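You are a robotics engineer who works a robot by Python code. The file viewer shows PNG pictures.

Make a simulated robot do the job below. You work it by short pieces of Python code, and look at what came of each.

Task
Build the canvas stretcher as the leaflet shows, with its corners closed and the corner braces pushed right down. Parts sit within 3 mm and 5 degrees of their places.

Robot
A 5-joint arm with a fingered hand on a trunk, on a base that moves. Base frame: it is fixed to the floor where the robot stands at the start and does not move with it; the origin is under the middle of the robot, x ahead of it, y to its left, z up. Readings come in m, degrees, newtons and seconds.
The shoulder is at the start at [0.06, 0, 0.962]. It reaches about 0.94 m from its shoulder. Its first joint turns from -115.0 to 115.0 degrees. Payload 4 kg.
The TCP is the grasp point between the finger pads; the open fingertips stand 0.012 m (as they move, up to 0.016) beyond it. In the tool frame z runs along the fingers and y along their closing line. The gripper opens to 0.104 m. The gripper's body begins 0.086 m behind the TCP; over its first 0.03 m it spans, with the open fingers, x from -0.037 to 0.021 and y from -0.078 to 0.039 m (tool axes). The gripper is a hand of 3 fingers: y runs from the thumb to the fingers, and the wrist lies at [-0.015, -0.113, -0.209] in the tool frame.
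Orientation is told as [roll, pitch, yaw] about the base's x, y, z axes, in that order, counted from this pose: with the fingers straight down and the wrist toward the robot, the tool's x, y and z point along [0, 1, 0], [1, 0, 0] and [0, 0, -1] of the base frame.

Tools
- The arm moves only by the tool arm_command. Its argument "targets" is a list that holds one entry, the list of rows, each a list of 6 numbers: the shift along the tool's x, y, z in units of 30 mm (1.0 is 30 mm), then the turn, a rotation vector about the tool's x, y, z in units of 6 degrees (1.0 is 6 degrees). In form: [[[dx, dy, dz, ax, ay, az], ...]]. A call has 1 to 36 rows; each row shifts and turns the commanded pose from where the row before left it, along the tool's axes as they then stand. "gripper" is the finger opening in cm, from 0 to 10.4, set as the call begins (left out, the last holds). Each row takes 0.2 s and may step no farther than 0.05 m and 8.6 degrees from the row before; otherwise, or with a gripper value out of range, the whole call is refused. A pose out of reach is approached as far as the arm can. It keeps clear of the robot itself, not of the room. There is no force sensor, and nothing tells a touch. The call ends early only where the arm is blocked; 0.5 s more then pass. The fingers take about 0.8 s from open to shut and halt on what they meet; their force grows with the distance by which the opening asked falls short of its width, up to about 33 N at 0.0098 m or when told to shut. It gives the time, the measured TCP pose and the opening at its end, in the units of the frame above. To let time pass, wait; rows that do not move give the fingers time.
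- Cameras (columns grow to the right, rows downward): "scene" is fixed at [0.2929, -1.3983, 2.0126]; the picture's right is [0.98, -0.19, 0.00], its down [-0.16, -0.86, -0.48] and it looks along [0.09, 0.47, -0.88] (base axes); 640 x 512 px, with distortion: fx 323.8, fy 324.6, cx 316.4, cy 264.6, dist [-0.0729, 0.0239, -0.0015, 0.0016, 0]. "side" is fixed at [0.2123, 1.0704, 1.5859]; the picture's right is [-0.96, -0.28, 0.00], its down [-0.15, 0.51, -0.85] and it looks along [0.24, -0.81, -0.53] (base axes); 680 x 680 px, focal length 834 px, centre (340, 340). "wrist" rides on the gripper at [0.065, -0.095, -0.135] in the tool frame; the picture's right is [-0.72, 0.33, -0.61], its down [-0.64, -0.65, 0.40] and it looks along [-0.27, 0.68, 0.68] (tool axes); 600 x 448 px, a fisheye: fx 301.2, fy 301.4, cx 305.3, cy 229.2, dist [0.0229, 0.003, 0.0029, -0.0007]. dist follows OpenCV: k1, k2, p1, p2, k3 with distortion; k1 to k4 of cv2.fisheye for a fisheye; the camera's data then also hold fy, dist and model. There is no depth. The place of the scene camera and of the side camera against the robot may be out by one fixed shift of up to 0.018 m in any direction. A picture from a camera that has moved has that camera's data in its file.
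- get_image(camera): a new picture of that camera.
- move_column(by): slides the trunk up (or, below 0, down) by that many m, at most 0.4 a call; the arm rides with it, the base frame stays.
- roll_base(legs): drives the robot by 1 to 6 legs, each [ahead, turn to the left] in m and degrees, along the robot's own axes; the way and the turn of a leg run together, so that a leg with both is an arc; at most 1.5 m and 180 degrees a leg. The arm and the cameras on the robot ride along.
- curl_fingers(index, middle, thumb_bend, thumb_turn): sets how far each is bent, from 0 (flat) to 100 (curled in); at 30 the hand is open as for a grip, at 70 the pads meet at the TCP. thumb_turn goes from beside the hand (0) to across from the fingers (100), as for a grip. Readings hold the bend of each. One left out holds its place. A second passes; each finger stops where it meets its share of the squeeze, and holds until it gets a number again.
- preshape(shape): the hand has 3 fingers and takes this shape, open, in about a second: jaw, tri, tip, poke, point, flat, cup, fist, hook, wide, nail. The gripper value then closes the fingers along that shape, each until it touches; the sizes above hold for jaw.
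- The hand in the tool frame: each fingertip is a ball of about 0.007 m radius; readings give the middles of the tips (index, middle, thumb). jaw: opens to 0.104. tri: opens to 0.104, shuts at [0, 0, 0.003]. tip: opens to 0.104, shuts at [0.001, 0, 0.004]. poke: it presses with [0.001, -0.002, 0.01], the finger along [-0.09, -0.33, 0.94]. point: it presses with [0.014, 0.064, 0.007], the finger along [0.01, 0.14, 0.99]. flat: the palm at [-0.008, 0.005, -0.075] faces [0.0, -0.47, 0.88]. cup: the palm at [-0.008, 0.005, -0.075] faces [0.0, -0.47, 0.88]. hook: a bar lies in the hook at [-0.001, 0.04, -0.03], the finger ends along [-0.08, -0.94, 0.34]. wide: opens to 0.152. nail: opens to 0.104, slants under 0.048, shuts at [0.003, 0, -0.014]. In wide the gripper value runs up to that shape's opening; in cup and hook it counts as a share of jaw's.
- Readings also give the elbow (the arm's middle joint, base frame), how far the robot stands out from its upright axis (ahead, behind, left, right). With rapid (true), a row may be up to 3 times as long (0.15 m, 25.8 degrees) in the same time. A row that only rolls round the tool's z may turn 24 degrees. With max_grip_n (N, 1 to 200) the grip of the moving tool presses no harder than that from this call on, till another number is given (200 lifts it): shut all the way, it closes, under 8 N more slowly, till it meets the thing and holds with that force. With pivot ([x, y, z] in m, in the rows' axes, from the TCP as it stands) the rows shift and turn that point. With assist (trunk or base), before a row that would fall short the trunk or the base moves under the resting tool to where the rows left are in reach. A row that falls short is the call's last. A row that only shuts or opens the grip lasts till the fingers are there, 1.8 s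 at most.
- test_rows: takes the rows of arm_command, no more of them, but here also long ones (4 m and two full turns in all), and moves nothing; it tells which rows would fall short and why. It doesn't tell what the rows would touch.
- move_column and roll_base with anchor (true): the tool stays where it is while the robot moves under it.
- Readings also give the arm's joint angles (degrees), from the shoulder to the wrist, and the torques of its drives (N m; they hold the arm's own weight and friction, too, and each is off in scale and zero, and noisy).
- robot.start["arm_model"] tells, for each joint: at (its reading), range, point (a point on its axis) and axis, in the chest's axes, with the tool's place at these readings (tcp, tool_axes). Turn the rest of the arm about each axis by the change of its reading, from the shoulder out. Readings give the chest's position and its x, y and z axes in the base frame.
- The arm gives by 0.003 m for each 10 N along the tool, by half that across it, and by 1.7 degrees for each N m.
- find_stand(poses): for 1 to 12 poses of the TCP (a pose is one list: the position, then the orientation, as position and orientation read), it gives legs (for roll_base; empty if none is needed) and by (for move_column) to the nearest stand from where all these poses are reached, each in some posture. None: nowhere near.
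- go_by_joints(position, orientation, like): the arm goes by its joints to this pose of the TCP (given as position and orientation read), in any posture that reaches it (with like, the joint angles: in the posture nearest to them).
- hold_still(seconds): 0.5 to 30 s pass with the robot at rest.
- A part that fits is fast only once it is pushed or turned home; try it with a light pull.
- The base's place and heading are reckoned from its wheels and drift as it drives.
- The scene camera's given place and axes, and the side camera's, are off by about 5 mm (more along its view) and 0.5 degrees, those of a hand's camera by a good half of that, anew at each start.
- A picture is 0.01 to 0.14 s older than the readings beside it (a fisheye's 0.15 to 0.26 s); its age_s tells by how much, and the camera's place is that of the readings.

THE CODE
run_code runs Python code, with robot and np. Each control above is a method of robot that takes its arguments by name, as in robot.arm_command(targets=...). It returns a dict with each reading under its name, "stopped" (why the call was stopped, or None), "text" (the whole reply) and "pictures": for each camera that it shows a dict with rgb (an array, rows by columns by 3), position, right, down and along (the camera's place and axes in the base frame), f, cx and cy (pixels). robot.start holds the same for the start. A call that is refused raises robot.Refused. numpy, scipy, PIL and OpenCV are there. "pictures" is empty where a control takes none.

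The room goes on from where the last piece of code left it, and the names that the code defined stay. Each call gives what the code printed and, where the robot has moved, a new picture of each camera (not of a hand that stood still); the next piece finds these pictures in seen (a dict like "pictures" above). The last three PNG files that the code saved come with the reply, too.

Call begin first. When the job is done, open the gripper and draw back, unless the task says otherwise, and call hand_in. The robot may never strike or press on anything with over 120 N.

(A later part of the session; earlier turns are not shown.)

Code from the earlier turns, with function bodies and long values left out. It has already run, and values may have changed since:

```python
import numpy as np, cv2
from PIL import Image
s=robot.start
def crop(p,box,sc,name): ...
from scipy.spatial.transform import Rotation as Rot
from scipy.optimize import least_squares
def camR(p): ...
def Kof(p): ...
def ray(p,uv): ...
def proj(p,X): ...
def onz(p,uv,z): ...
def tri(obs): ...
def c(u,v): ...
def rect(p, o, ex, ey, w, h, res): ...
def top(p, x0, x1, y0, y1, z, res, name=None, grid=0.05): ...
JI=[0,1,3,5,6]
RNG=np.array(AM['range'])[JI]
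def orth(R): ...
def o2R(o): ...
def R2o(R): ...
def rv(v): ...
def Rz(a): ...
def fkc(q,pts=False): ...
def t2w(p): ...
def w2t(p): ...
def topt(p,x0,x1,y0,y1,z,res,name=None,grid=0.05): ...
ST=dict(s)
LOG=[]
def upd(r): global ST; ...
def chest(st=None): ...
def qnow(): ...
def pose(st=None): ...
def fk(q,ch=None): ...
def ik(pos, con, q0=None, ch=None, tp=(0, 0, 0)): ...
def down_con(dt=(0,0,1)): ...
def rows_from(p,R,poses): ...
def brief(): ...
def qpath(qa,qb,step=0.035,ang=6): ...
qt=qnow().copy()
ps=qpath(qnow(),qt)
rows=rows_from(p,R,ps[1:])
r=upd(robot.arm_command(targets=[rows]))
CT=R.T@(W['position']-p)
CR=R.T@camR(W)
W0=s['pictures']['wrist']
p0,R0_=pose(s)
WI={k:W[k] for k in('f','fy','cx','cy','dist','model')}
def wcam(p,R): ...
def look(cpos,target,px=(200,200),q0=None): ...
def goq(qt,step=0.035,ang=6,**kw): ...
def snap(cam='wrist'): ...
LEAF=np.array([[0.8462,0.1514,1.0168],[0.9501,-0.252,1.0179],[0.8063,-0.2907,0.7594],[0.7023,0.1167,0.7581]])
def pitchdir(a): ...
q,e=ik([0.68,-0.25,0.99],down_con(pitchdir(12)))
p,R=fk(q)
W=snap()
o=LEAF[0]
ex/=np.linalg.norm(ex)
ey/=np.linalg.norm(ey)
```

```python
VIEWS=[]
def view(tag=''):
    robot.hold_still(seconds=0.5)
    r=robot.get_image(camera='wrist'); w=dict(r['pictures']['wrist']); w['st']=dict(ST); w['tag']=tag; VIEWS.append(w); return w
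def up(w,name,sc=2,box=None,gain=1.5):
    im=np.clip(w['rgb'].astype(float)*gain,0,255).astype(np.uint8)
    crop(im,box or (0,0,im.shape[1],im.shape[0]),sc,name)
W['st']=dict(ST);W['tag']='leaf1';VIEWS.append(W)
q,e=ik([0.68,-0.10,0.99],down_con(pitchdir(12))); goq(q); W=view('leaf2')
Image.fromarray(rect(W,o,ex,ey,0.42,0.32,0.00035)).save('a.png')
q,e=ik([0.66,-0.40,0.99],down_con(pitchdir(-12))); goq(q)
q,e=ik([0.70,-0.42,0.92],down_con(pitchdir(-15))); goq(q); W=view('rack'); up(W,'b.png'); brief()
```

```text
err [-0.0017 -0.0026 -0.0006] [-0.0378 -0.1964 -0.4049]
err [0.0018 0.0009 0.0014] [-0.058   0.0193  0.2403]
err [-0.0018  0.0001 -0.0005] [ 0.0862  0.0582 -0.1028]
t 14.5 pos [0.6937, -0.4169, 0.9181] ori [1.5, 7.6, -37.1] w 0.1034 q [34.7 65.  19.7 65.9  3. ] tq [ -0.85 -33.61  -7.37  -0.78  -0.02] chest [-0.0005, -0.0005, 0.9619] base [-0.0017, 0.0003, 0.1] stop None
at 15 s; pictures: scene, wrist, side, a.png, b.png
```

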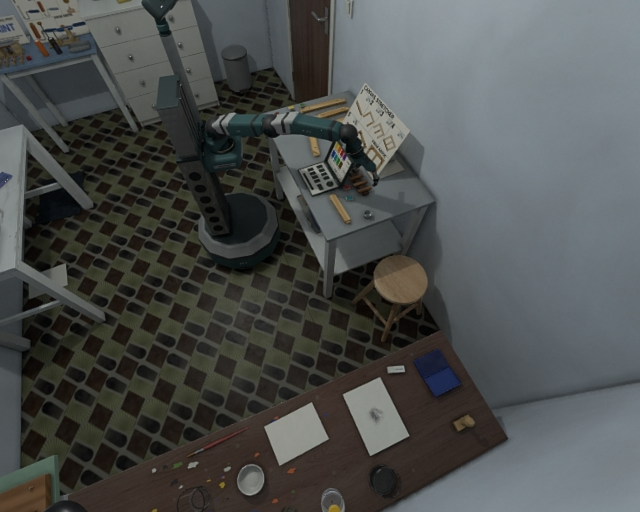

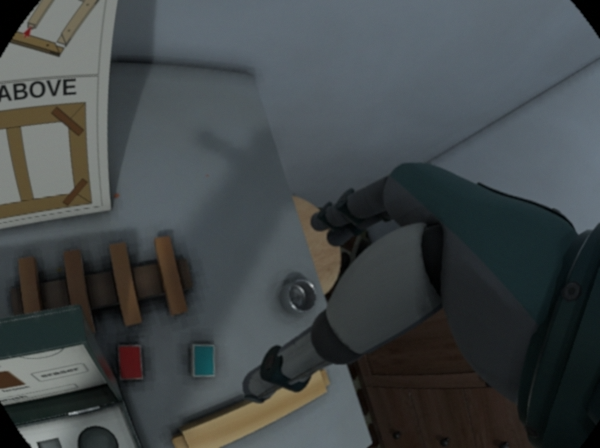

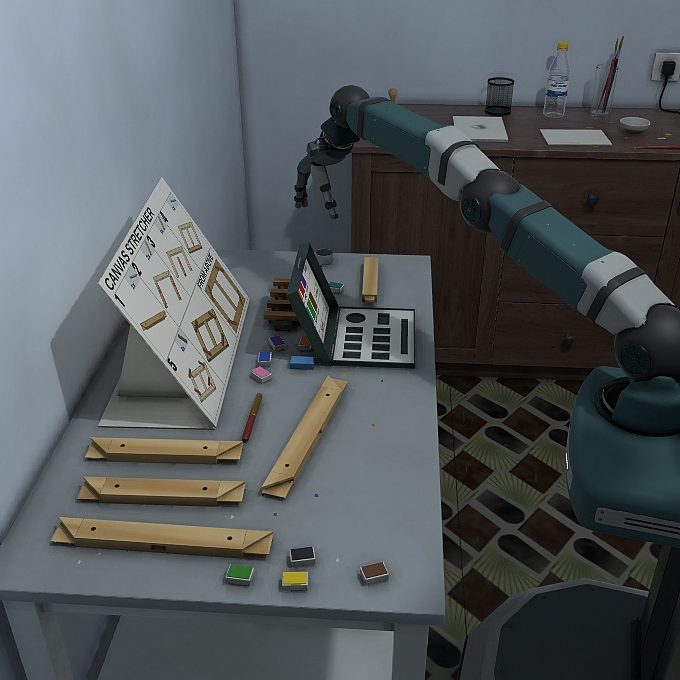

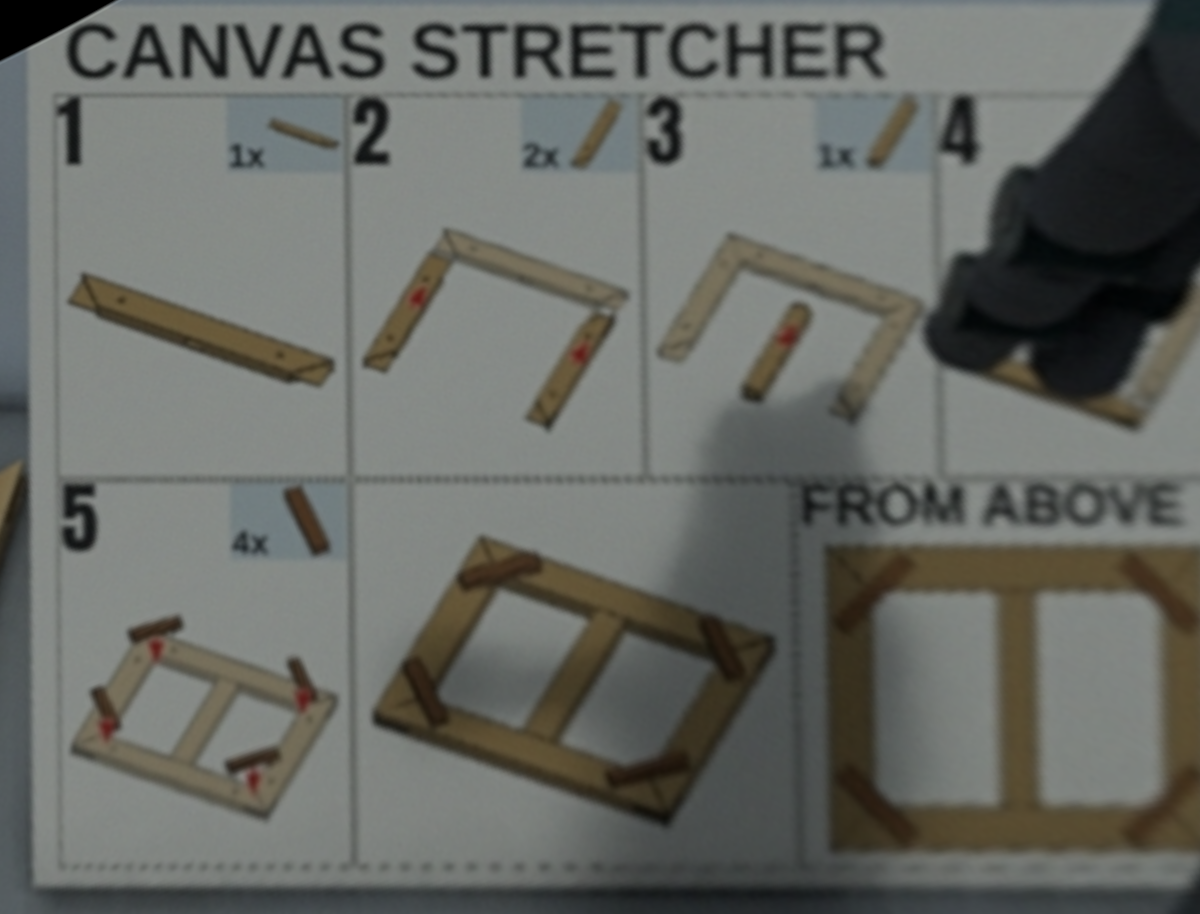

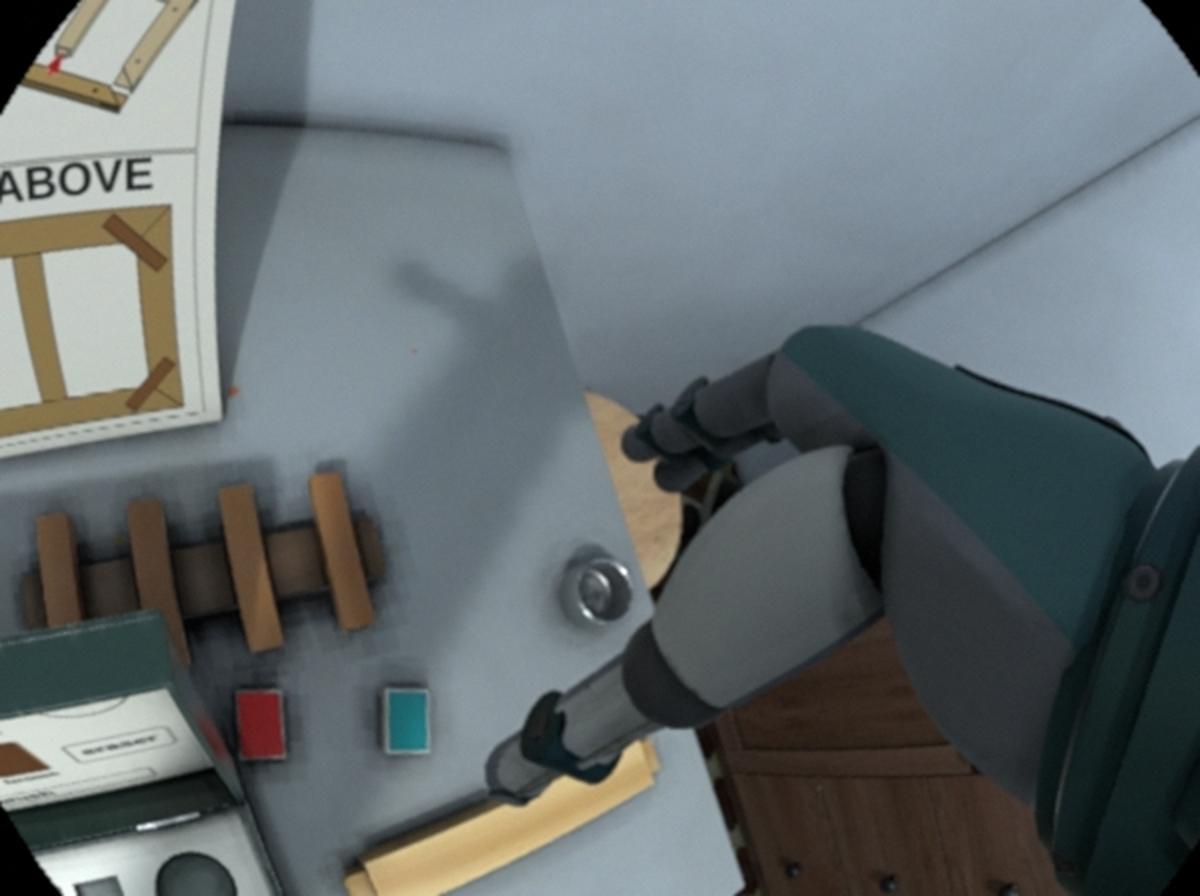

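```python
def IK(pos,con,q0=None,ch=None,tp=(0,0,0)):
    q,e=ik(np.array(pos,float),con,q0,ch,tp)
    if e>2e-3: raise Exception('IK fail %s %s'%(q,e))
    return q
q=IK([0.62,-0.42,0.90],down_con(pitchdir(0))); goq(q); W=view('rack2'); up(W,'a.png')
q=IK([0.72,-0.45,0.88],down_con(pitchdir(3))); goq(q); W=view('rack3'); up(W,'b.png'); brief()
```

```text
err [ 0.0006  0.0027 -0.0036] [-0.168  -0.3765 -0.0456]
err [ 0.0009 -0.0011  0.0018] [0.0104 0.3603 0.0276]
t 18.1 pos [0.7209, -0.4511, 0.8818] ori [-0.2, -2.7, -35.3] w 0.1034 q [35.4 63.4 31.9 45.1 -0.2] tq [ -1.62 -33.48  -7.23  -0.89   0.  ] chest [-0.0008, -0.0003, 0.9619] base [-0.0017, 0.0003, 0.1] stop None
at 19 s; pictures: scene, wrist, side, a.png, b.png
```

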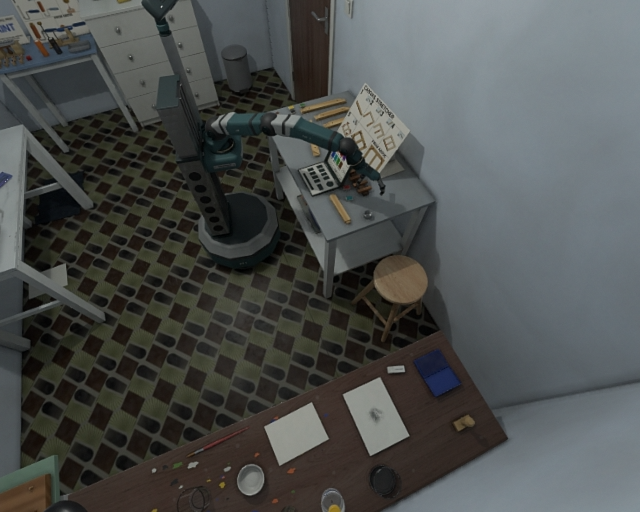

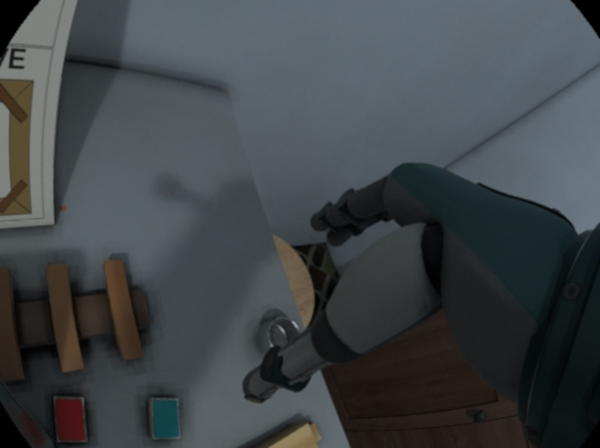

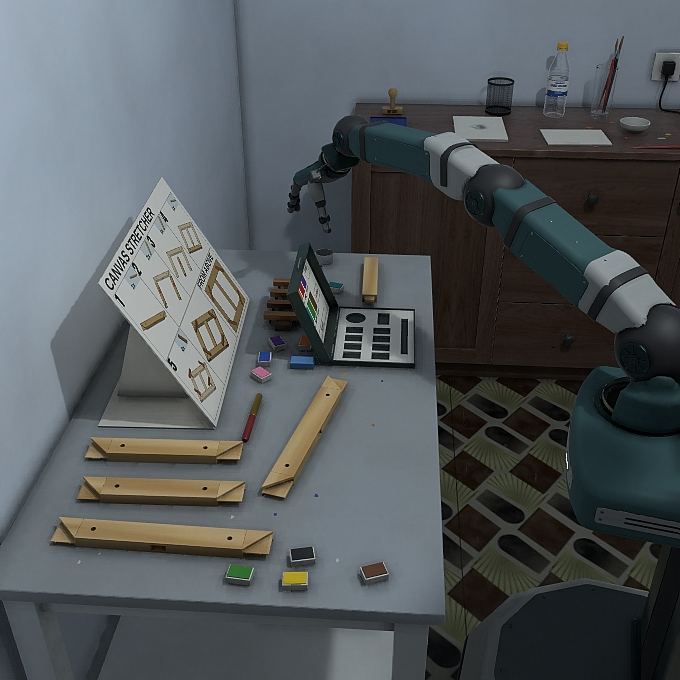

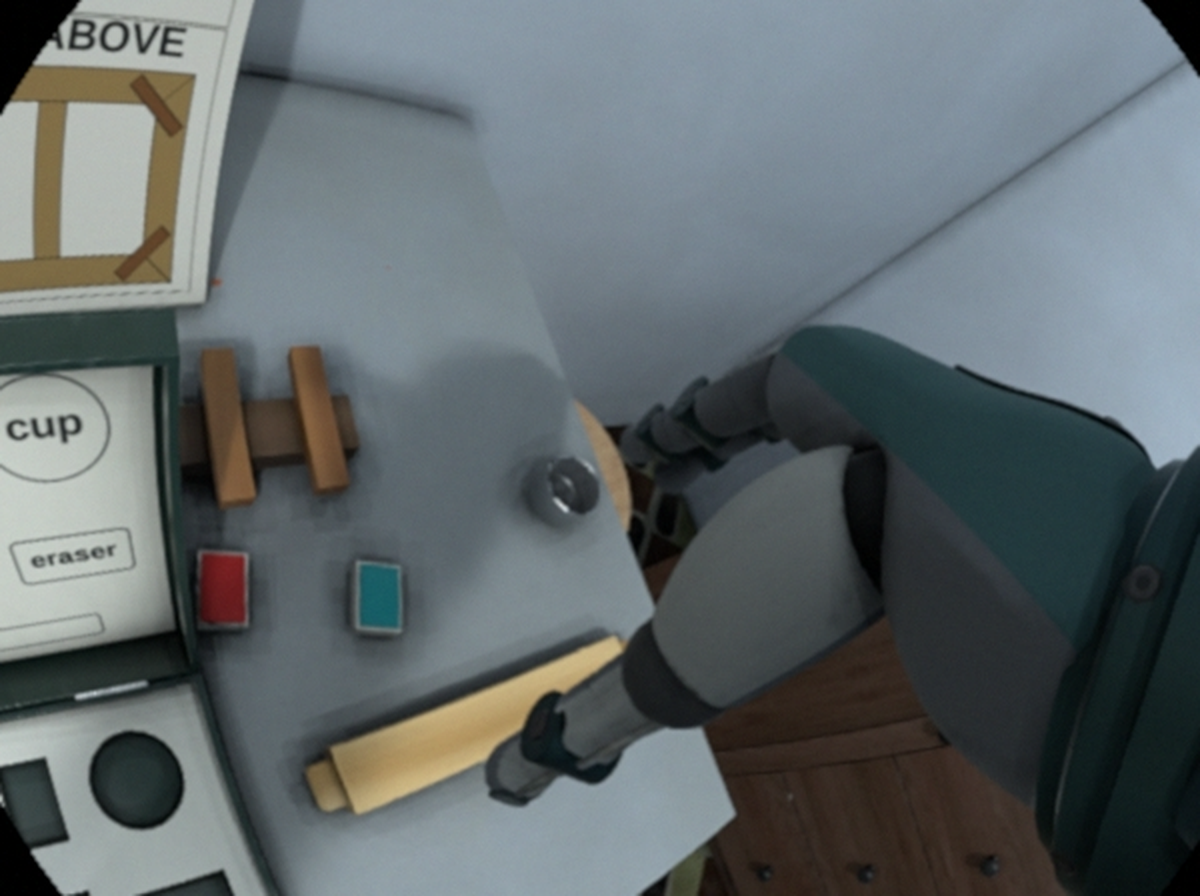

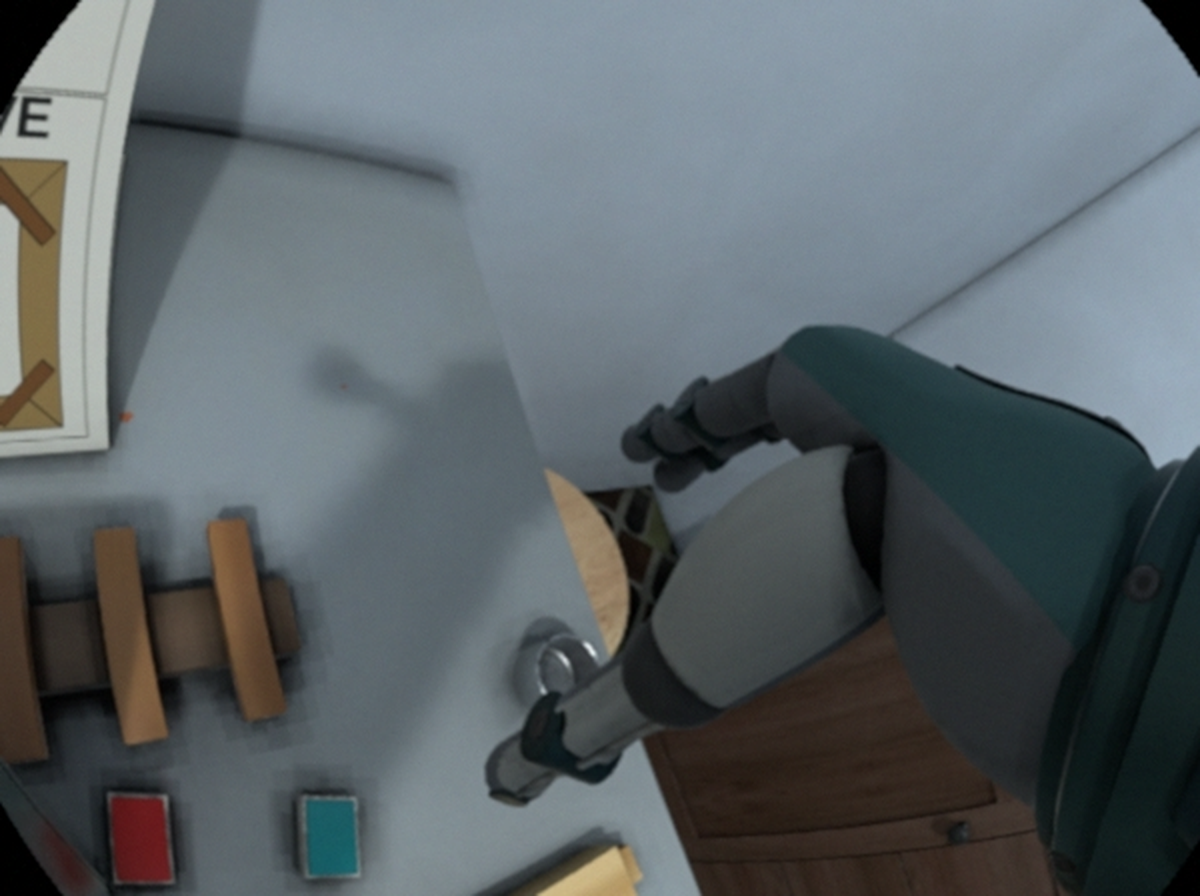

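```python
q=IK([0.62,-0.38,1.0],down_con(pitchdir(0))); goq(q); W=view('rack4'); 
q=IK([0.60,-0.12,1.0],down_con(pitchdir(-15))); goq(q); W=view('mid1'); up(W,'a.png')
q=IK([0.52,0.02,0.93],down_con(pitchdir(-20))); goq(q); W=view('mid2'); up(W,'b.png')
q=IK([0.62,0.18,0.90],down_con(pitchdir(-20))); goq(q); W=view('mid3'); up(W,'c.png'); brief()
```

```text
err [ 0.0013 -0.0012  0.0018] [ 0.0235 -0.1395 -0.1216]
err [-0.0015 -0.0029 -0.0014] [-0.208   0.3614  0.0035]
err [-0.0021  0.0009 -0.0007] [ 0.0042 -0.3     0.1968]
err [0.0011 0.0034 0.0005] [ 0.1238  0.2449 -0.0304]
t 27.0 pos [0.6211, 0.1834, 0.9005] ori [0.2, 20.2, 16.4] w 0.1034 q [-16.5  32.   79.1  52.    0.3] tq [ -1.29 -25.47  -7.2   -0.45  -0.03] chest [-0.0005, -0.0003, 0.9619] base [-0.0017, 0.0003, 0.1] stop None
at 27 s; pictures: scene, wrist, side, a.png, b.png, c.png
```

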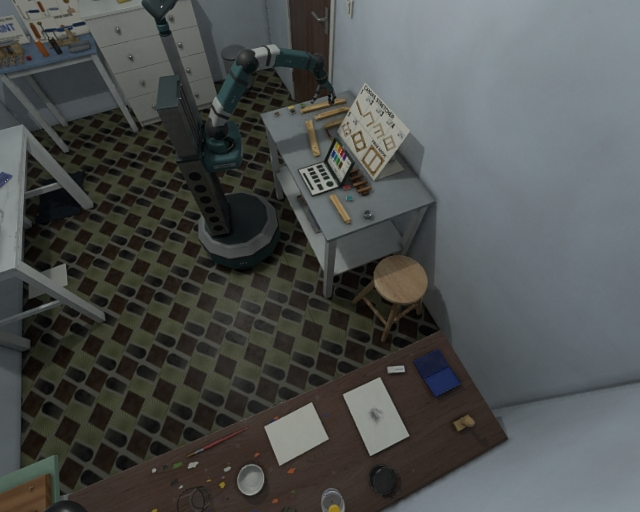

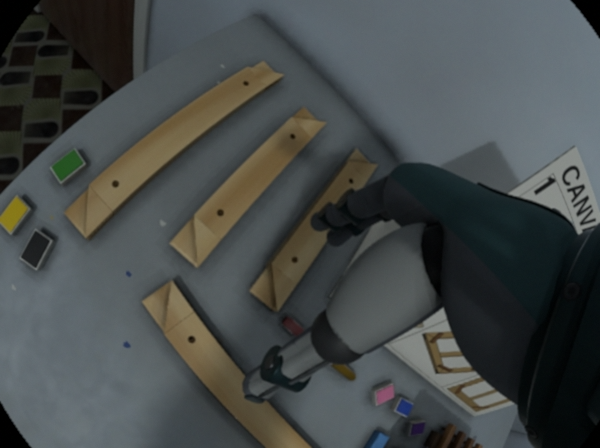

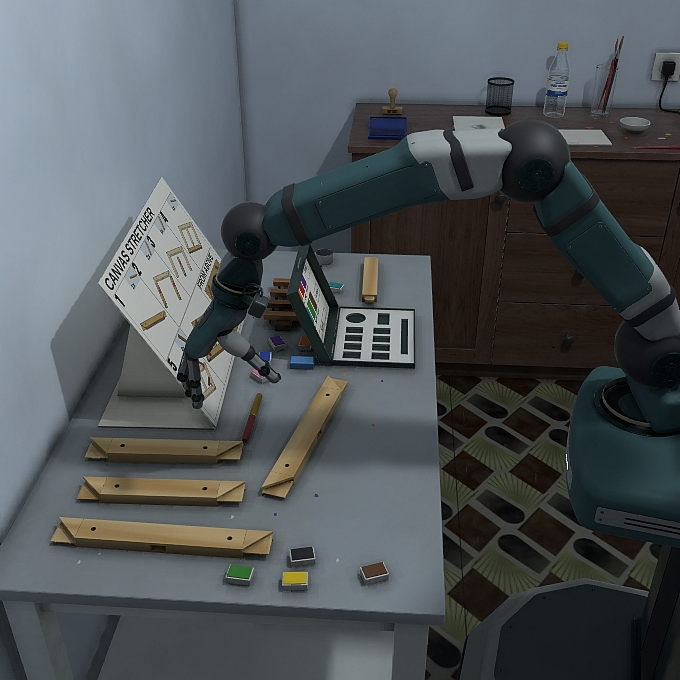

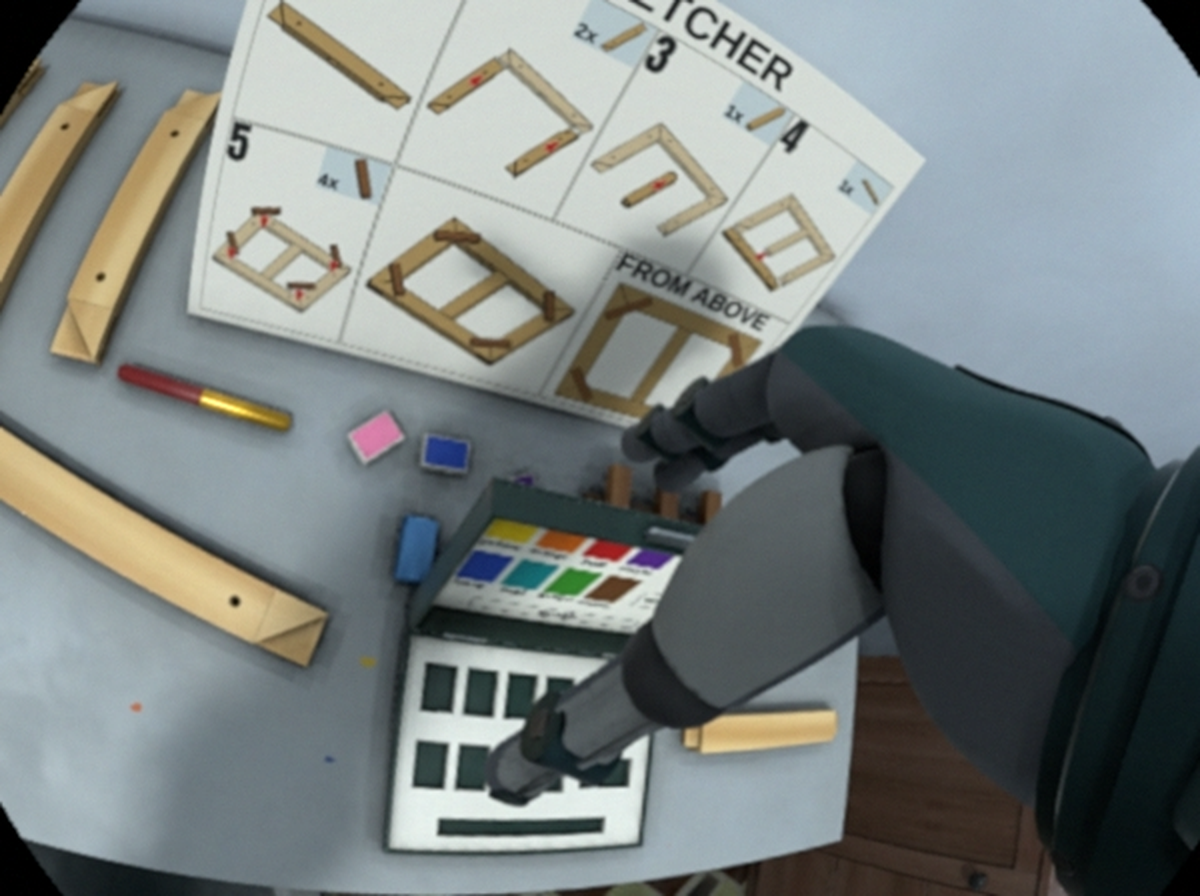

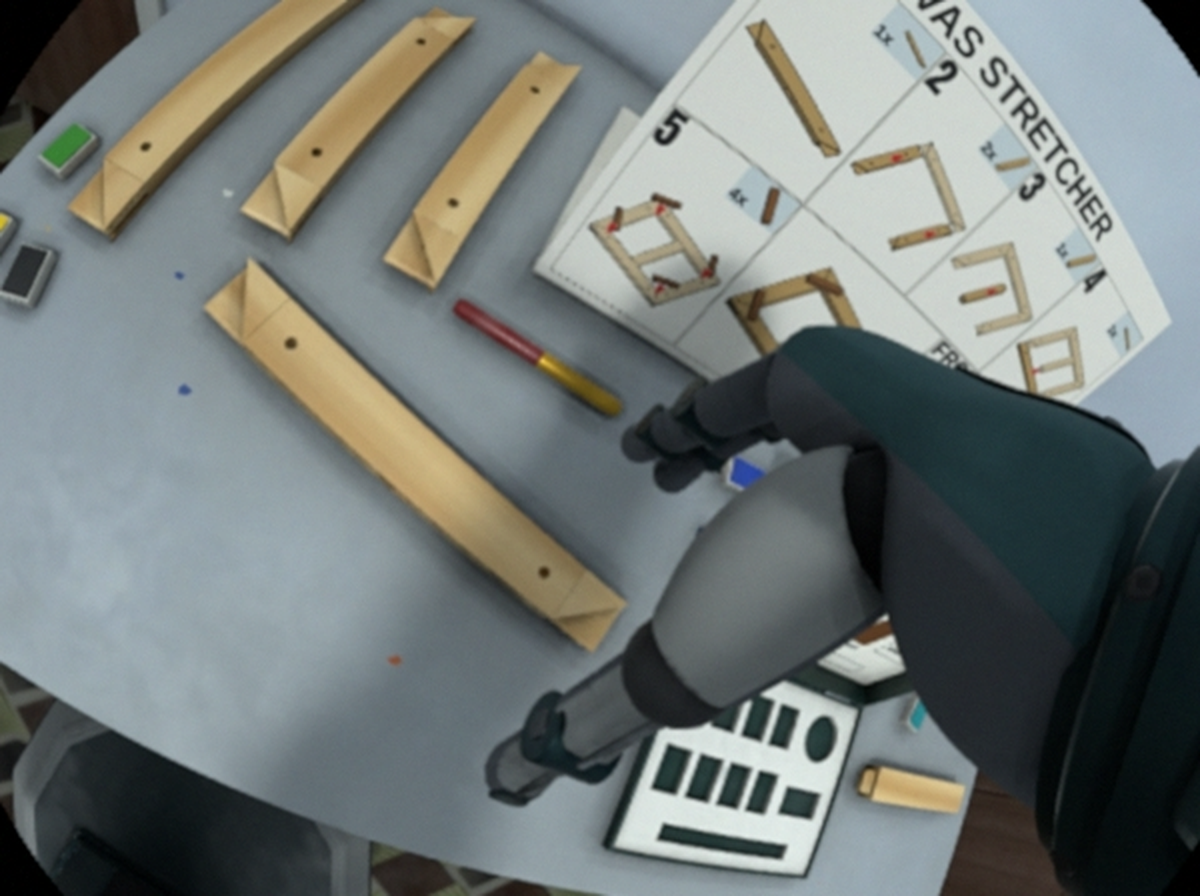

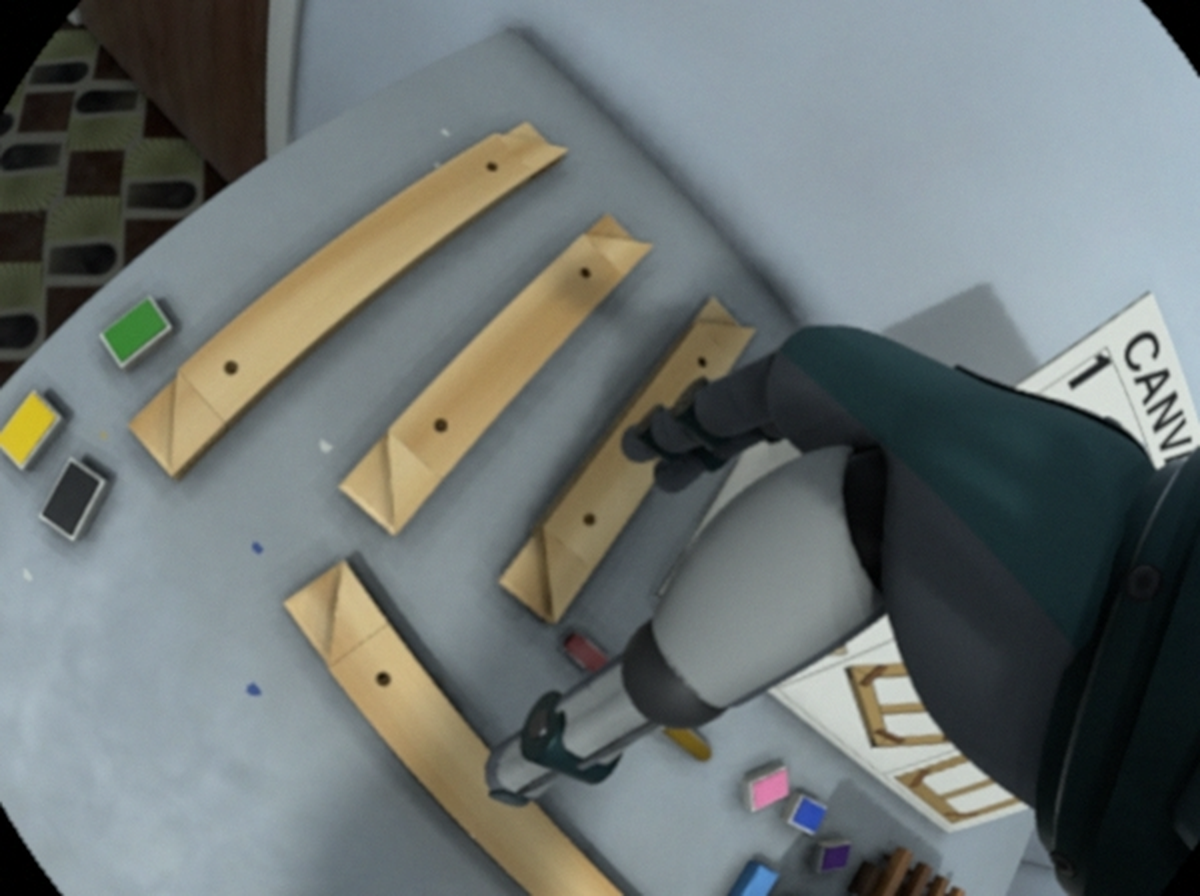

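```python
def rollpose(pos,roll,pitchsum):
    # TCP at pos, given roll joint and the sum of the pitch joints
    def f(x):
        q=[x[0],x[1],x[2],pitchsum-x[1]-x[2],roll]; return (fk(q)[0]-pos)
    q=qnow(); r=least_squares(f,q[:3]); x=r.x; q=np.array([x[0],x[1],x[2],pitchsum-x[1]-x[2],roll])
    assert np.abs(r.fun).max()<1e-4 and (q>RNG[:,0]+1).all() and (q<RNG[:,1]-1).all(),(q,r.fun)
    return q
for i,(pos,roll,ps) in enumerate([([0.55,0.22,0.88],-50,175),([0.52,0.15,0.88],-110,180),([0.50,0.10,0.90],-20,160),([0.52,0.12,0.88],60,175),([0.50,0.14,0.88],120,185),([0.52,0.10,0.86],30,150),([0.50,0.16,0.84],0,143)]):
    q=rollpose(np.array(pos),roll,ps); goq(q); view('cal%d'%i)
brief()
im=np.vstack([np.hstack([VIEWS[-7+k]['rgb'] for k in r_]) for r_ in([0,1,2],[3,4,5])]); Image.fromarray(im).save('a.png')
for w in VIEWS:
    p,R=pose(w['st']); p2,R2=fk(np.array(w['st']['joint angles'])[JI],chest(w['st']))
    print(w['tag'],R.T@(w['position']-p)*1000,Rot.from_matrix(R.T@camR(w)@CR.T).as_rotvec(degrees=True),'|',R2.T@(w['position']-p2)*1000,Rot.from_matrix(R2.T@camR(w)@CR.T).as_rotvec(degrees=True))
```

```text
err [-0.0009 -0.0012  0.0014] [ 0.1995 -0.0593 -0.1648]
err [-0.0009 -0.0009  0.0009] [ 0.0742 -0.0821  0.351 ]
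err [ 0.0022 -0.0004  0.0006] [ 0.1067 -0.0406 -0.4581]
err [-0.0014  0.0007 -0.0009] [ 0.0602 -0.0375 -0.028 ]
err [ 0.0002 -0.0001 -0.0022] [-0.0666  0.3327  0.1505]
err [ 0.0002 -0.0009  0.004 ] [-0.174  -0.2732  0.2038]
err [-0.0004  0.001  -0.0022] [ 0.0406 -0.0977  0.0554]
t 50.5 pos [0.4996, 0.161, 0.8378] ori [0.0, -0.1, 18.2] w 0.1034 q [-18.2   9.6 129.3   4.1   0. ] tq [ -1.6  -16.58  -6.7   -0.72   0.01] chest [-0.0005, -0.0003, 0.9619] base [-0.0017, 0.0003, 0.1] stop None
leaf1 [  63.5792  -93.443  -135.9909] [ 0.035  -0.0003 -0.0797] | [  63.1875  -93.2176 -134.4897] [ 0.0354 -0.0587 -0.1575]
leaf2 [  63.4951  -94.3755 -136.0157] [-0.1036  0.2043 -0.2205] | [  63.122   -93.2561 -135.4467] [-0.1024  0.1149 -0.1004]
rack [  65.4626  -92.933  -137.3638] [-0.0872  0.0625 -0.233 ] | [  67.0536  -93.0374 -135.9788] [-0.1243  0.076  -0.2496]
rack2 [  64.0391  -91.9021 -136.1334] [ 0.1735 -0.0748 -0.2099] | [  64.5776  -92.4404 -135.4939] [ 0.0498 -0.0294 -0.0885]
rack3 [  65.2084  -95.1104 -135.9594] [-0.127   0.1027 -0.2007] | [  66.2814  -94.2624 -136.1811] [-0.2082  0.0238 -0.1395]
rack4 [  64.7337  -93.4289 -135.1505] [ 0.0539 -0.0531 -0.2625] | [  64.4585  -93.3209 -135.3983] [ 0.0345 -0.0109 -0.241 ]
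mid1 [  64.4465  -94.5106 -135.698 ] [ 0.0275  0.1617 -0.1903] | [  65.4322  -93.0781 -135.1464] [ 0.0129  0.0186 -0.1575]
mid2 [  65.8658  -93.6248 -137.2741] [-0.0198  0.0165 -0.0344] | [  67.0026  -93.7922 -136.1545] [-0.0276 -0.0208 -0.237 ]
mid3 [  63.4698  -94.2154 -136.5598] [-0.0581 -0.0038 -0.0647] | [  64.347   -93.7712 -135.7324] [ 0.0369  0.0586 -0.2119]
cal0 [  64.0735  -94.081  -135.4166] [ 0.1448 -0.218  -0.343 ] | [  62.9825  -93.7862 -134.9924] [-0.0631 -0.154  -0.2028]
cal1 [  61.7338  -95.7371 -136.1951] [-0.0435  0.2376 -0.0186] | [  62.0042  -95.6922 -135.2241] [-0.092   0.2085 -0.0705]
cal2 [  64.0324  -95.7463 -134.9893] [-0.0606 -0.0852 -0.3842] | [  63.7552  -94.434  -135.1223] [-0.0469 -0.0812 -0.3562]
cal3 [  65.9626  -95.336  -135.483 ] [-0.0304 -0.0176 -0.2956] | [  66.3802  -94.8408 -134.8004] [ 0.0408  0.0097 -0.1929]
cal4 [  65.2003  -96.9923 -137.5773] [-0.1155 -0.0786 -0.2305] | [  65.9251  -95.9116 -135.8322] [-0.1264 -0.0759 -0.1844]
cal5 [  66.1445  -93.672  -135.2014] [ 0.0883  0.1356 -0.1231] | [  65.3594  -92.7207 -135.0304] [0.0923 0.0739 0.0069]
cal6 [  64.6661  -93.0307 -136.3626] [ 0.0077  0.0975 -0.0874] | [  65.2598  -93.0715 -135.6244] [-0.0978  0.1055 -0.0861]
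at 51 s; pictures: scene, wrist, side, a.png
```

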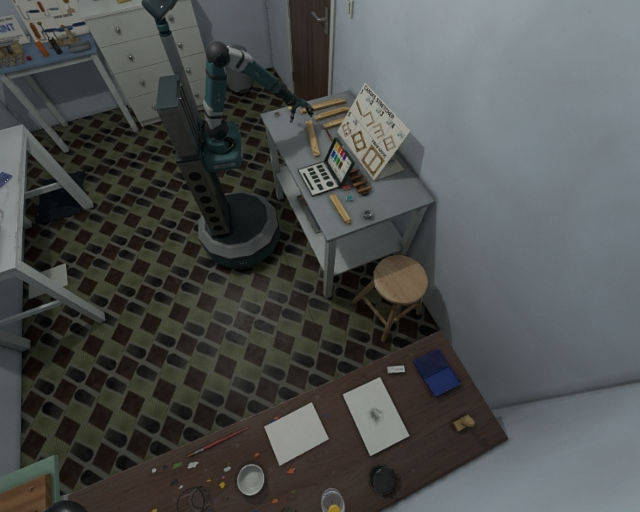

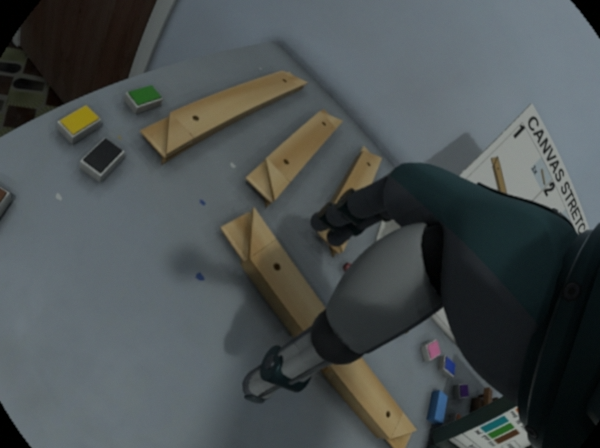

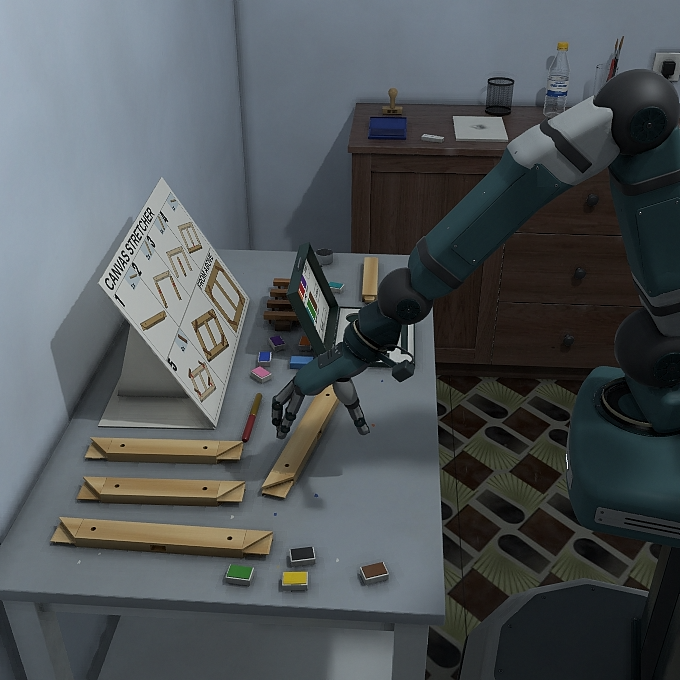

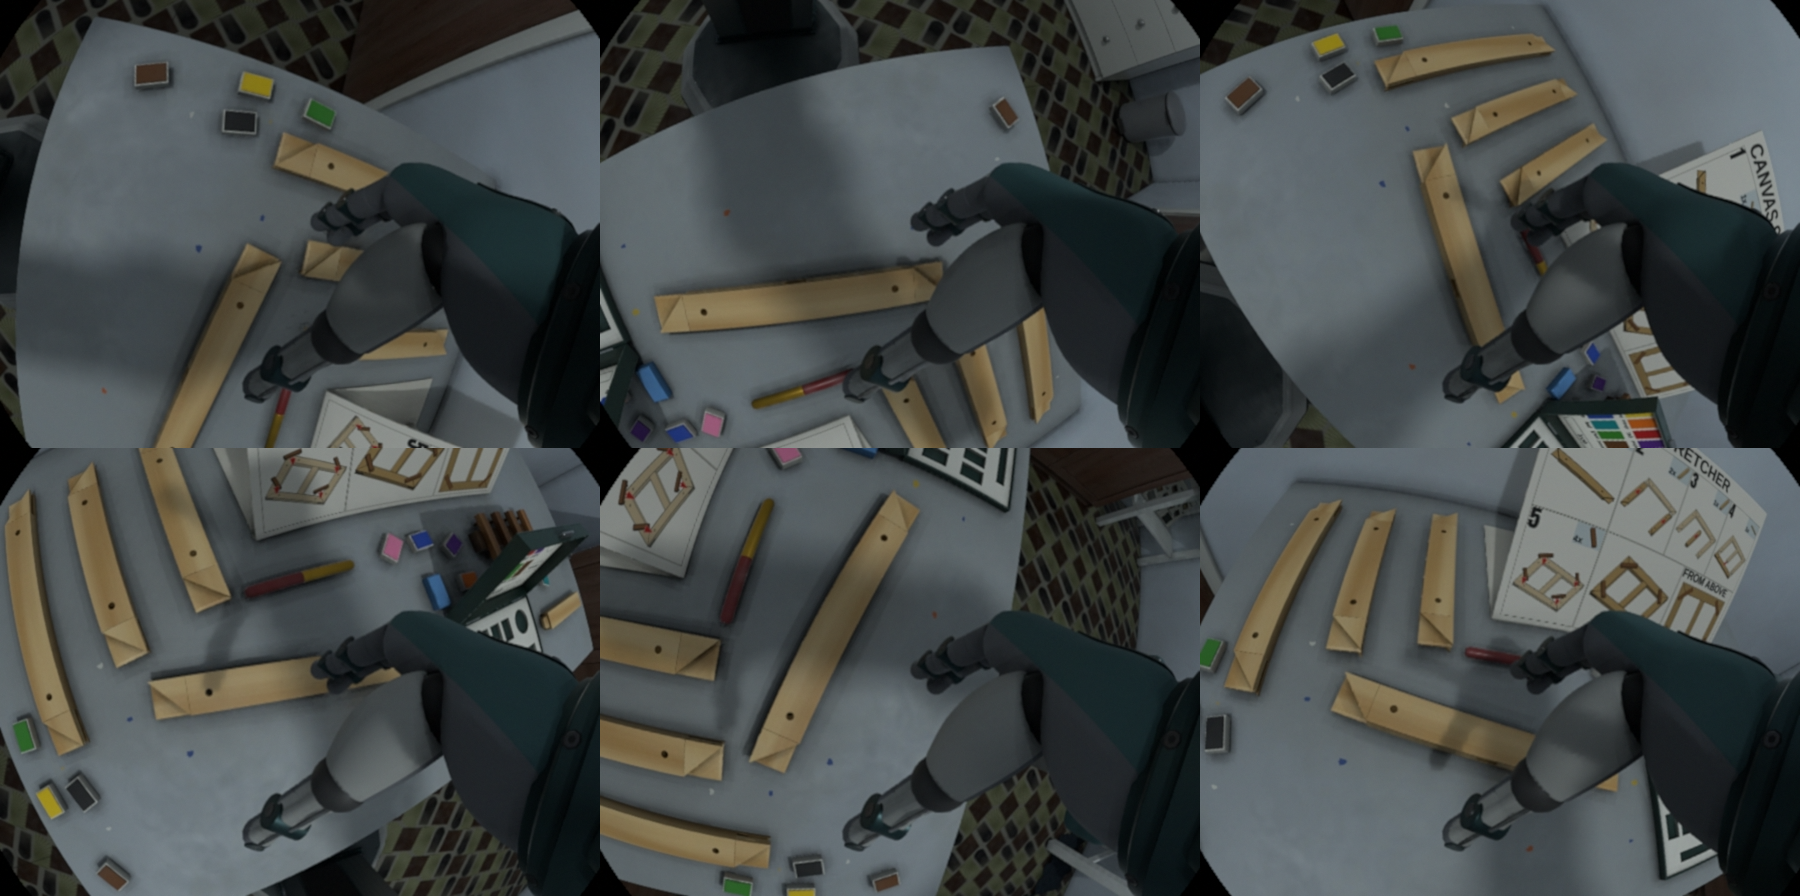

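```python
VT={w['tag']:w for w in VIEWS}
stack=np.array([w['rgb'] for w in VIEWS]).astype(float)
HM=np.zeros((448,600),np.uint8)
cv2.fillPoly(HM,[np.array([(305,218),(320,198),(345,183),(385,168),(405,157),(440,162),(490,180),(560,205),(600,220),(600,448),(515,448),(512,402),(470,375),(440,315),(360,365),(320,372),(305,395),(262,407),(238,398),(238,372),(270,340),(308,322),(322,290),(360,245),(335,250),(322,238),(308,232)])],1)
m2=VT['mid2'];m3=VT['mid3'];m1=VT['mid1'];c6=VT['cal6']
h=lambda u,v:(u/2-0.25,v/2-0.25)
init={'A1':[(m2,h(290,343)),(m3,h(383,679)),(c6,(276,267))],'A2':[(m2,h(544,572)),(m1,h(235,601)),(c6,(388,414))],
'B1':[(m2,h(146,146)),(m3,h(231,367)),(c6,(195,118))],'B2':[(m3,h(491,166)),(c6,(284,80)),(VT['cal3'],(18,85))],
'S1':[(m2,h(316,152)),(m3,h(441,425)),(c6,(286,161))],'S2':[(m2,h(420,41)),(m3,h(585,272)),(m1,h(65,126))],
'T1':[(m2,h(453,202)),(m3,h(589,519)),(m1,h(100,276))],'T2':[(m2,h(535,89)),(m3,h(702,361)),(m1,h(174,133))],
'blue1':[(m2,h(179,275)),(m3,h(257,548)),(c6,(202,202))],'blue2':[(m2,h(184,390)),(m3,h(254,690)),(c6,(199,276))],
'orange':[(m2,h(395,660)),(m1,h(136,707)),(VT['cal0'],(104,391))],'white1':[(m2,h(228,193)),(m3,h(325,446)),(c6,(232,165))],
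'white2':[(m3,h(27,575)),(c6,(58,197)),(VT['cal1'],(397,159))],'blue3':[(m1,h(329,759)),(VT['cal1'],(23,246)),(VT['cal4'],(363,71))],
'yel':[(m1,h(368,661)),(VT['cal1'],(35,312)),(VT['cal4'],(315,35))],'white3':[(m3,h(445,132)),(c6,(260,69)),(VT['cal2'],(313,27))],
'orange2':[(VT['rack'],h(234,392)),(VT['rack2'],h(216,283)),(VT['rack3'],h(126,416))],'red2':[(VT['rack'],h(414,351)),(VT['rack2'],h(387,267)),(VT['rack3'],h(344,386))]}
LM={}
for k,ob in init.items():
    X,e=tri(ob); LM[k]=X; print(k,X,e)
def kind(k):
    if k.startswith('blue'): return 'blue'
    if k.startswith('white'): return 'white'
    if k.startswith('orange') or k.startswith('red') : return 'red'
    if k.startswith('yel'): return 'yel'
    return 'hole'
def score(im,kd):
    im=im.astype(float); r,g,b=im[...,0],im[...,1],im[...,2]; L=im.mean(2); m=np.median(L)+1
    if kd=='hole': return -(r+g)/2/m
    if kd=='white': return L/m
    if kd=='blue': return -(r+g)/2/m+0.3*b/m
    if kd=='red': return (r-(g+b)/2)/m
    if kd=='yel': return ((r+g)/2-b)/m
THR={'hole':0.25,'white':0.08,'blue':0.10,'red':0.08,'yel':0.08}
def detect(w,X,kd,rad=0.006,mask=HM,res=0.00025):
    uv=proj(w,X)[0]; H,Wd=w['rgb'].shape[:2]
    if not(6<uv[0]<Wd-6 and 6<uv[1]<H-6): return None
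    if w.get('model')=='fisheye':
        if np.hypot(uv[0]-305,uv[1]-229)>315: return None
        if mask is not None and mask[int(uv[1]),int(uv[0])]: return None
    half=rad+0.007; o=np.array(X)-[half,half,0]
    im=rect(w,o,[1,0,0],[0,1,0],2*half,2*half,res); sc=score(im,kd).astype(np.float32)
    dg=cv2.GaussianBlur(sc,(0,0),0.0012/res)-cv2.GaussianBlur(sc,(0,0),0.004/res)
    n=sc.shape[0]; yy,xx=np.mgrid[:sc.shape[0],:sc.shape[1]]*res-half
    dg2=np.where(np.hypot(xx,yy)<rad,dg,-9); i=np.unravel_index(dg2.argmax(),dg.shape); cx,cy=xx[i],yy[i]
    if np.hypot(cx,cy)>rad-2*res: return None
    sm=cv2.GaussianBlur(sc,(0,0),1.0)
    for it in range(4):
        d=np.hypot(xx-cx,yy-cy); ring=sm[(d>0.0048)&(d<0.0062)]; bg=np.median(ring); pk=sm[d<0.002].max()
        if pk-bg<THR[kd]: return None
        wt=np.clip(sm-bg-0.3*(pk-bg),0,0.45*(pk-bg))*(d<0.0048); cx=(wt*xx).sum()/wt.sum(); cy=(wt*yy).sum()/wt.sum()
    if np.percentile(ring,90)-bg>0.45*(pk-bg): return None
    return proj(w,np.array(X)+[cx,cy,0])[0]
OBS=[]
for i,w in enumerate(VIEWS):
    l=[]
    for k,X in LM.items():
        uv=detect(w,X,kind(k))
        if uv is not None: OBS.append((i,k,uv)); l.append(k)
    print(w['tag'],l)
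```

```text
A1 [0.5522 0.1704 0.7716] [0.0012, 0.0017, 0.0006]
A2 [ 0.5471 -0.0177  0.7725] [0.0013, 0.002, 0.001]
B1 [0.576  0.3319 0.7698] [0.0009, 0.0012, 0.0006]
B2 [0.7571 0.368  0.7722] [0.0021, 0.0005, 0.0018]
S1 [0.6479 0.2517 0.7718] [0.0015, 0.0017, 0.0008]
S2 [0.7717 0.283  0.7689] [0.0017, 0.0023, 0.0024]
T1 [0.6854 0.1671 0.7708] [0.0014, 0.002, 0.0023]
T2 [0.8089 0.1988 0.7705] [0.0013, 0.0022, 0.0026]
blue1 [0.54   0.2546 0.7539] [0.001, 0.0015, 0.0009]
blue2 [0.4966 0.2015 0.7541] [0.0012, 0.0019, 0.0013]
orange [0.4603 0.0178 0.7532] [0.0015, 0.0034, 0.0046]
white1 [0.5967 0.2768 0.7526] [0.001, 0.0014, 0.0009]
white2 [0.4331 0.3111 0.7579] [0.0017, 0.003, 0.0039]
blue3 [ 0.4765 -0.1061  0.7521] [0.0035, 0.0047, 0.0018]
yel [ 0.547  -0.1084  0.7526] [0.004, 0.0046, 0.0011]
white3 [0.7599 0.4134 0.7501] [0.0005, 0.0002, 0.0006]
orange2 [ 0.8222 -0.3082  0.7475] [0.0007, 0.0011, 0.0013]
red2 [ 0.8648 -0.4154  0.7462] [0.0006, 0.0004, 0.0005]
leaf1 []
leaf2 ['T2']
rack ['orange2', 'red2']
rack2 ['orange2']
rack3 ['orange2', 'red2']
rack4 ['orange2']
mid1 ['A2', 'T1', 'T2', 'orange', 'blue3', 'yel']
mid2 ['A1', 'A2', 'B1', 'S1', 'S2', 'T1', 'T2', 'blue1', 'blue2', 'orange', 'white1']
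mid3 ['A1', 'B1', 'B2', 'S1', 'S2', 'T1', 'T2', 'blue1', 'blue2', 'white1', 'white2', 'white3']
cal0 ['A1', 'B1', 'blue1', 'blue2', 'orange', 'white2']
cal1 ['white2', 'blue3', 'yel']
cal2 ['A1', 'B1', 'B2', 'S1', 'S2', 'T1', 'T2', 'blue1', 'blue2', 'orange', 'white1', 'white2', 'blue3', 'yel', 'white3']
cal3 ['A1', 'B1', 'S1', 'S2', 'T1', 'T2', 'blue1', 'blue2', 'white1', 'white2']
cal4 ['A1', 'A2', 'S1', 'T1', 'blue1', 'blue2', 'orange', 'white1', 'white2', 'blue3', 'yel']
cal5 ['A1', 'B1', 'B2', 'S1', 'S2', 'T1', 'T2', 'blue1', 'blue2', 'orange', 'white1', 'white2', 'blue3', 'yel', 'white3']
cal6 ['A1', 'A2', 'B1', 'B2', 'S1', 'S2', 'T2', 'blue1', 'blue2', 'white1', 'white2', 'white3']
at 51 s; pictures: none, as the robot has not moved
```

```python
CTn=np.array([0.0647,-0.0942,-0.1361]); CRn=rv(np.radians([-0.01,0.03,-0.19]))@CR
def toolpose(w,src):
    if src=='cam':
        R=camR(w)@CRn.T; return w['position']-R@CTn,R
    if src=='pose': return pose(w['st'])
    if src=='fk': return fk(np.array(w['st']['joint angles'])[JI],chest(w['st']))
    L=[toolpose(w,k) for k in('cam','pose','fk')]
    return np.mean([l[0] for l in L],0),orth(sum(l[1] for l in L))
def mkcam(p,R,ct,cr,I=None):
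    Rc=R@cr; return dict(I or WI,position=p+R@ct,right=Rc[:,0],down=Rc[:,1],along=Rc[:,2])
from scipy.sparse import lil_matrix
def BA(src,sp=0.0008,sr=0.12,intr=False):
    keys=list(LM); nv=len(VIEWS); TP=[toolpose(w,src) for w in VIEWS]
    byv={i:[(keys.index(k),uv) for j,k,uv in OBS if j==i] for i in range(nv)}
    def un(x):
        ct=CTn+x[:3]*1e-3; cr=rv(np.radians(x[3:6]))@CRn; I=dict(WI)
        if intr: I.update(f=WI['f']+x[6],fy=WI['fy']+x[6],cx=WI['cx']+x[7],cy=WI['cy']+x[8])
        X=np.array([LM[k] for k in keys])+x[9:9+3*len(keys)].reshape(-1,3)*1e-3; D=x[9+3*len(keys):].reshape(-1,6)
        return ct,cr,I,X,D
    def cams(x):
        ct,cr,I,X,D=un(x)
        return [mkcam(TP[i][0]+D[i,:3]*1e-3,rv(np.radians(D[i,3:]))@TP[i][1],ct,cr,I) for i in range(nv)]
    def f(x):
        ct,cr,I,X,D=un(x); C=cams(x); r=[]
        for i in range(nv):
            if byv[i]: r.append(((proj(C[i],X[[a for a,b in byv[i]]])-np.array([b for a,b in byv[i]]))/0.3).ravel())
        r+= [(D[:,:3]*1e-3/sp).ravel(),(D[:,3:]/sr).ravel(),x[:3]/5,x[3:6]/0.6,x[6:9]/3]
        return np.concatenate(r)
    r=least_squares(f,np.zeros(9+3*len(keys)+6*nv),loss='soft_l1')
    ct,cr,I,X,D=un(r.x); n=2*len(OBS)
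    print(src,'cost',round(r.cost,1),'px rms',np.sqrt(np.mean(r.fun[:n]**2))*0.3,'mount',r.x[:9],'view rms',np.sqrt((D[6:]**2).mean(0)))
    return ct,cr,I,dict(zip(keys,X)),D,cams(r.x)
for src in('cam','pose','fk','avg'): res=BA(src)
res2=BA('avg',intr=True)
for k,X in res[3].items(): print(k,X)
```

```text
cam cost 16.1 px rms 0.07282164503306424 mount [ 1.5061  1.0045  1.7812 -0.1853  0.3829  0.1383 -0.     -0.      0.    ] view rms [0.3275 0.6961 0.5106 0.0505 0.0411 0.0459]
pose cost 19.4 px rms 0.07291254002708471 mount [ 1.2091 -0.0257  2.7328 -0.2058  0.3788  0.2149 -0.      0.     -0.    ] view rms [0.5419 0.566  0.643  0.0453 0.0619 0.122 ]
fk cost 12.3 px rms 0.06919265479369642 mount [ 1.49    0.5015  4.0466 -0.259   0.3279  0.2183  0.     -0.      0.    ] view rms [0.2541 0.3027 0.3566 0.0445 0.0549 0.0699]
avg cost 10.8 px rms 0.06951074390005077 mount [ 1.3904  0.4958  2.9783 -0.2195  0.3625  0.1899  0.     -0.     -0.    ] view rms [0.2412 0.3265 0.3866 0.0386 0.0486 0.0514]
avg cost 10.5 px rms 0.0675423547364962 mount [ 1.2753  0.2164  2.6926 -0.1936  0.2958  0.2451  0.2702  0.3857  0.505 ] view rms [0.2431 0.3193 0.3978 0.0398 0.0486 0.0526]
A1 [0.5527 0.1727 0.7685]
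A2 [ 0.5474 -0.0153  0.7684]
B1 [0.5765 0.3339 0.7687]
B2 [0.7614 0.3705 0.7682]
S1 [0.6489 0.2539 0.7687]
S2 [0.7734 0.2846 0.7682]
T1 [0.6866 0.1694 0.7684]
T2 [0.8109 0.2005 0.7683]
blue1 [0.5409 0.2573 0.7509]
blue2 [0.4971 0.2042 0.751 ]
orange [0.4591 0.0208 0.7506]
white1 [0.5973 0.2792 0.7509]
white2 [0.432  0.3147 0.7511]
blue3 [ 0.4756 -0.1044  0.7508]
yel [ 0.5453 -0.1071  0.7506]
white3 [0.7596 0.4147 0.7505]
orange2 [ 0.8214 -0.3072  0.7517]
red2 [ 0.861  -0.4123  0.7519]
at 51 s; pictures: none, as the robot has not moved
```

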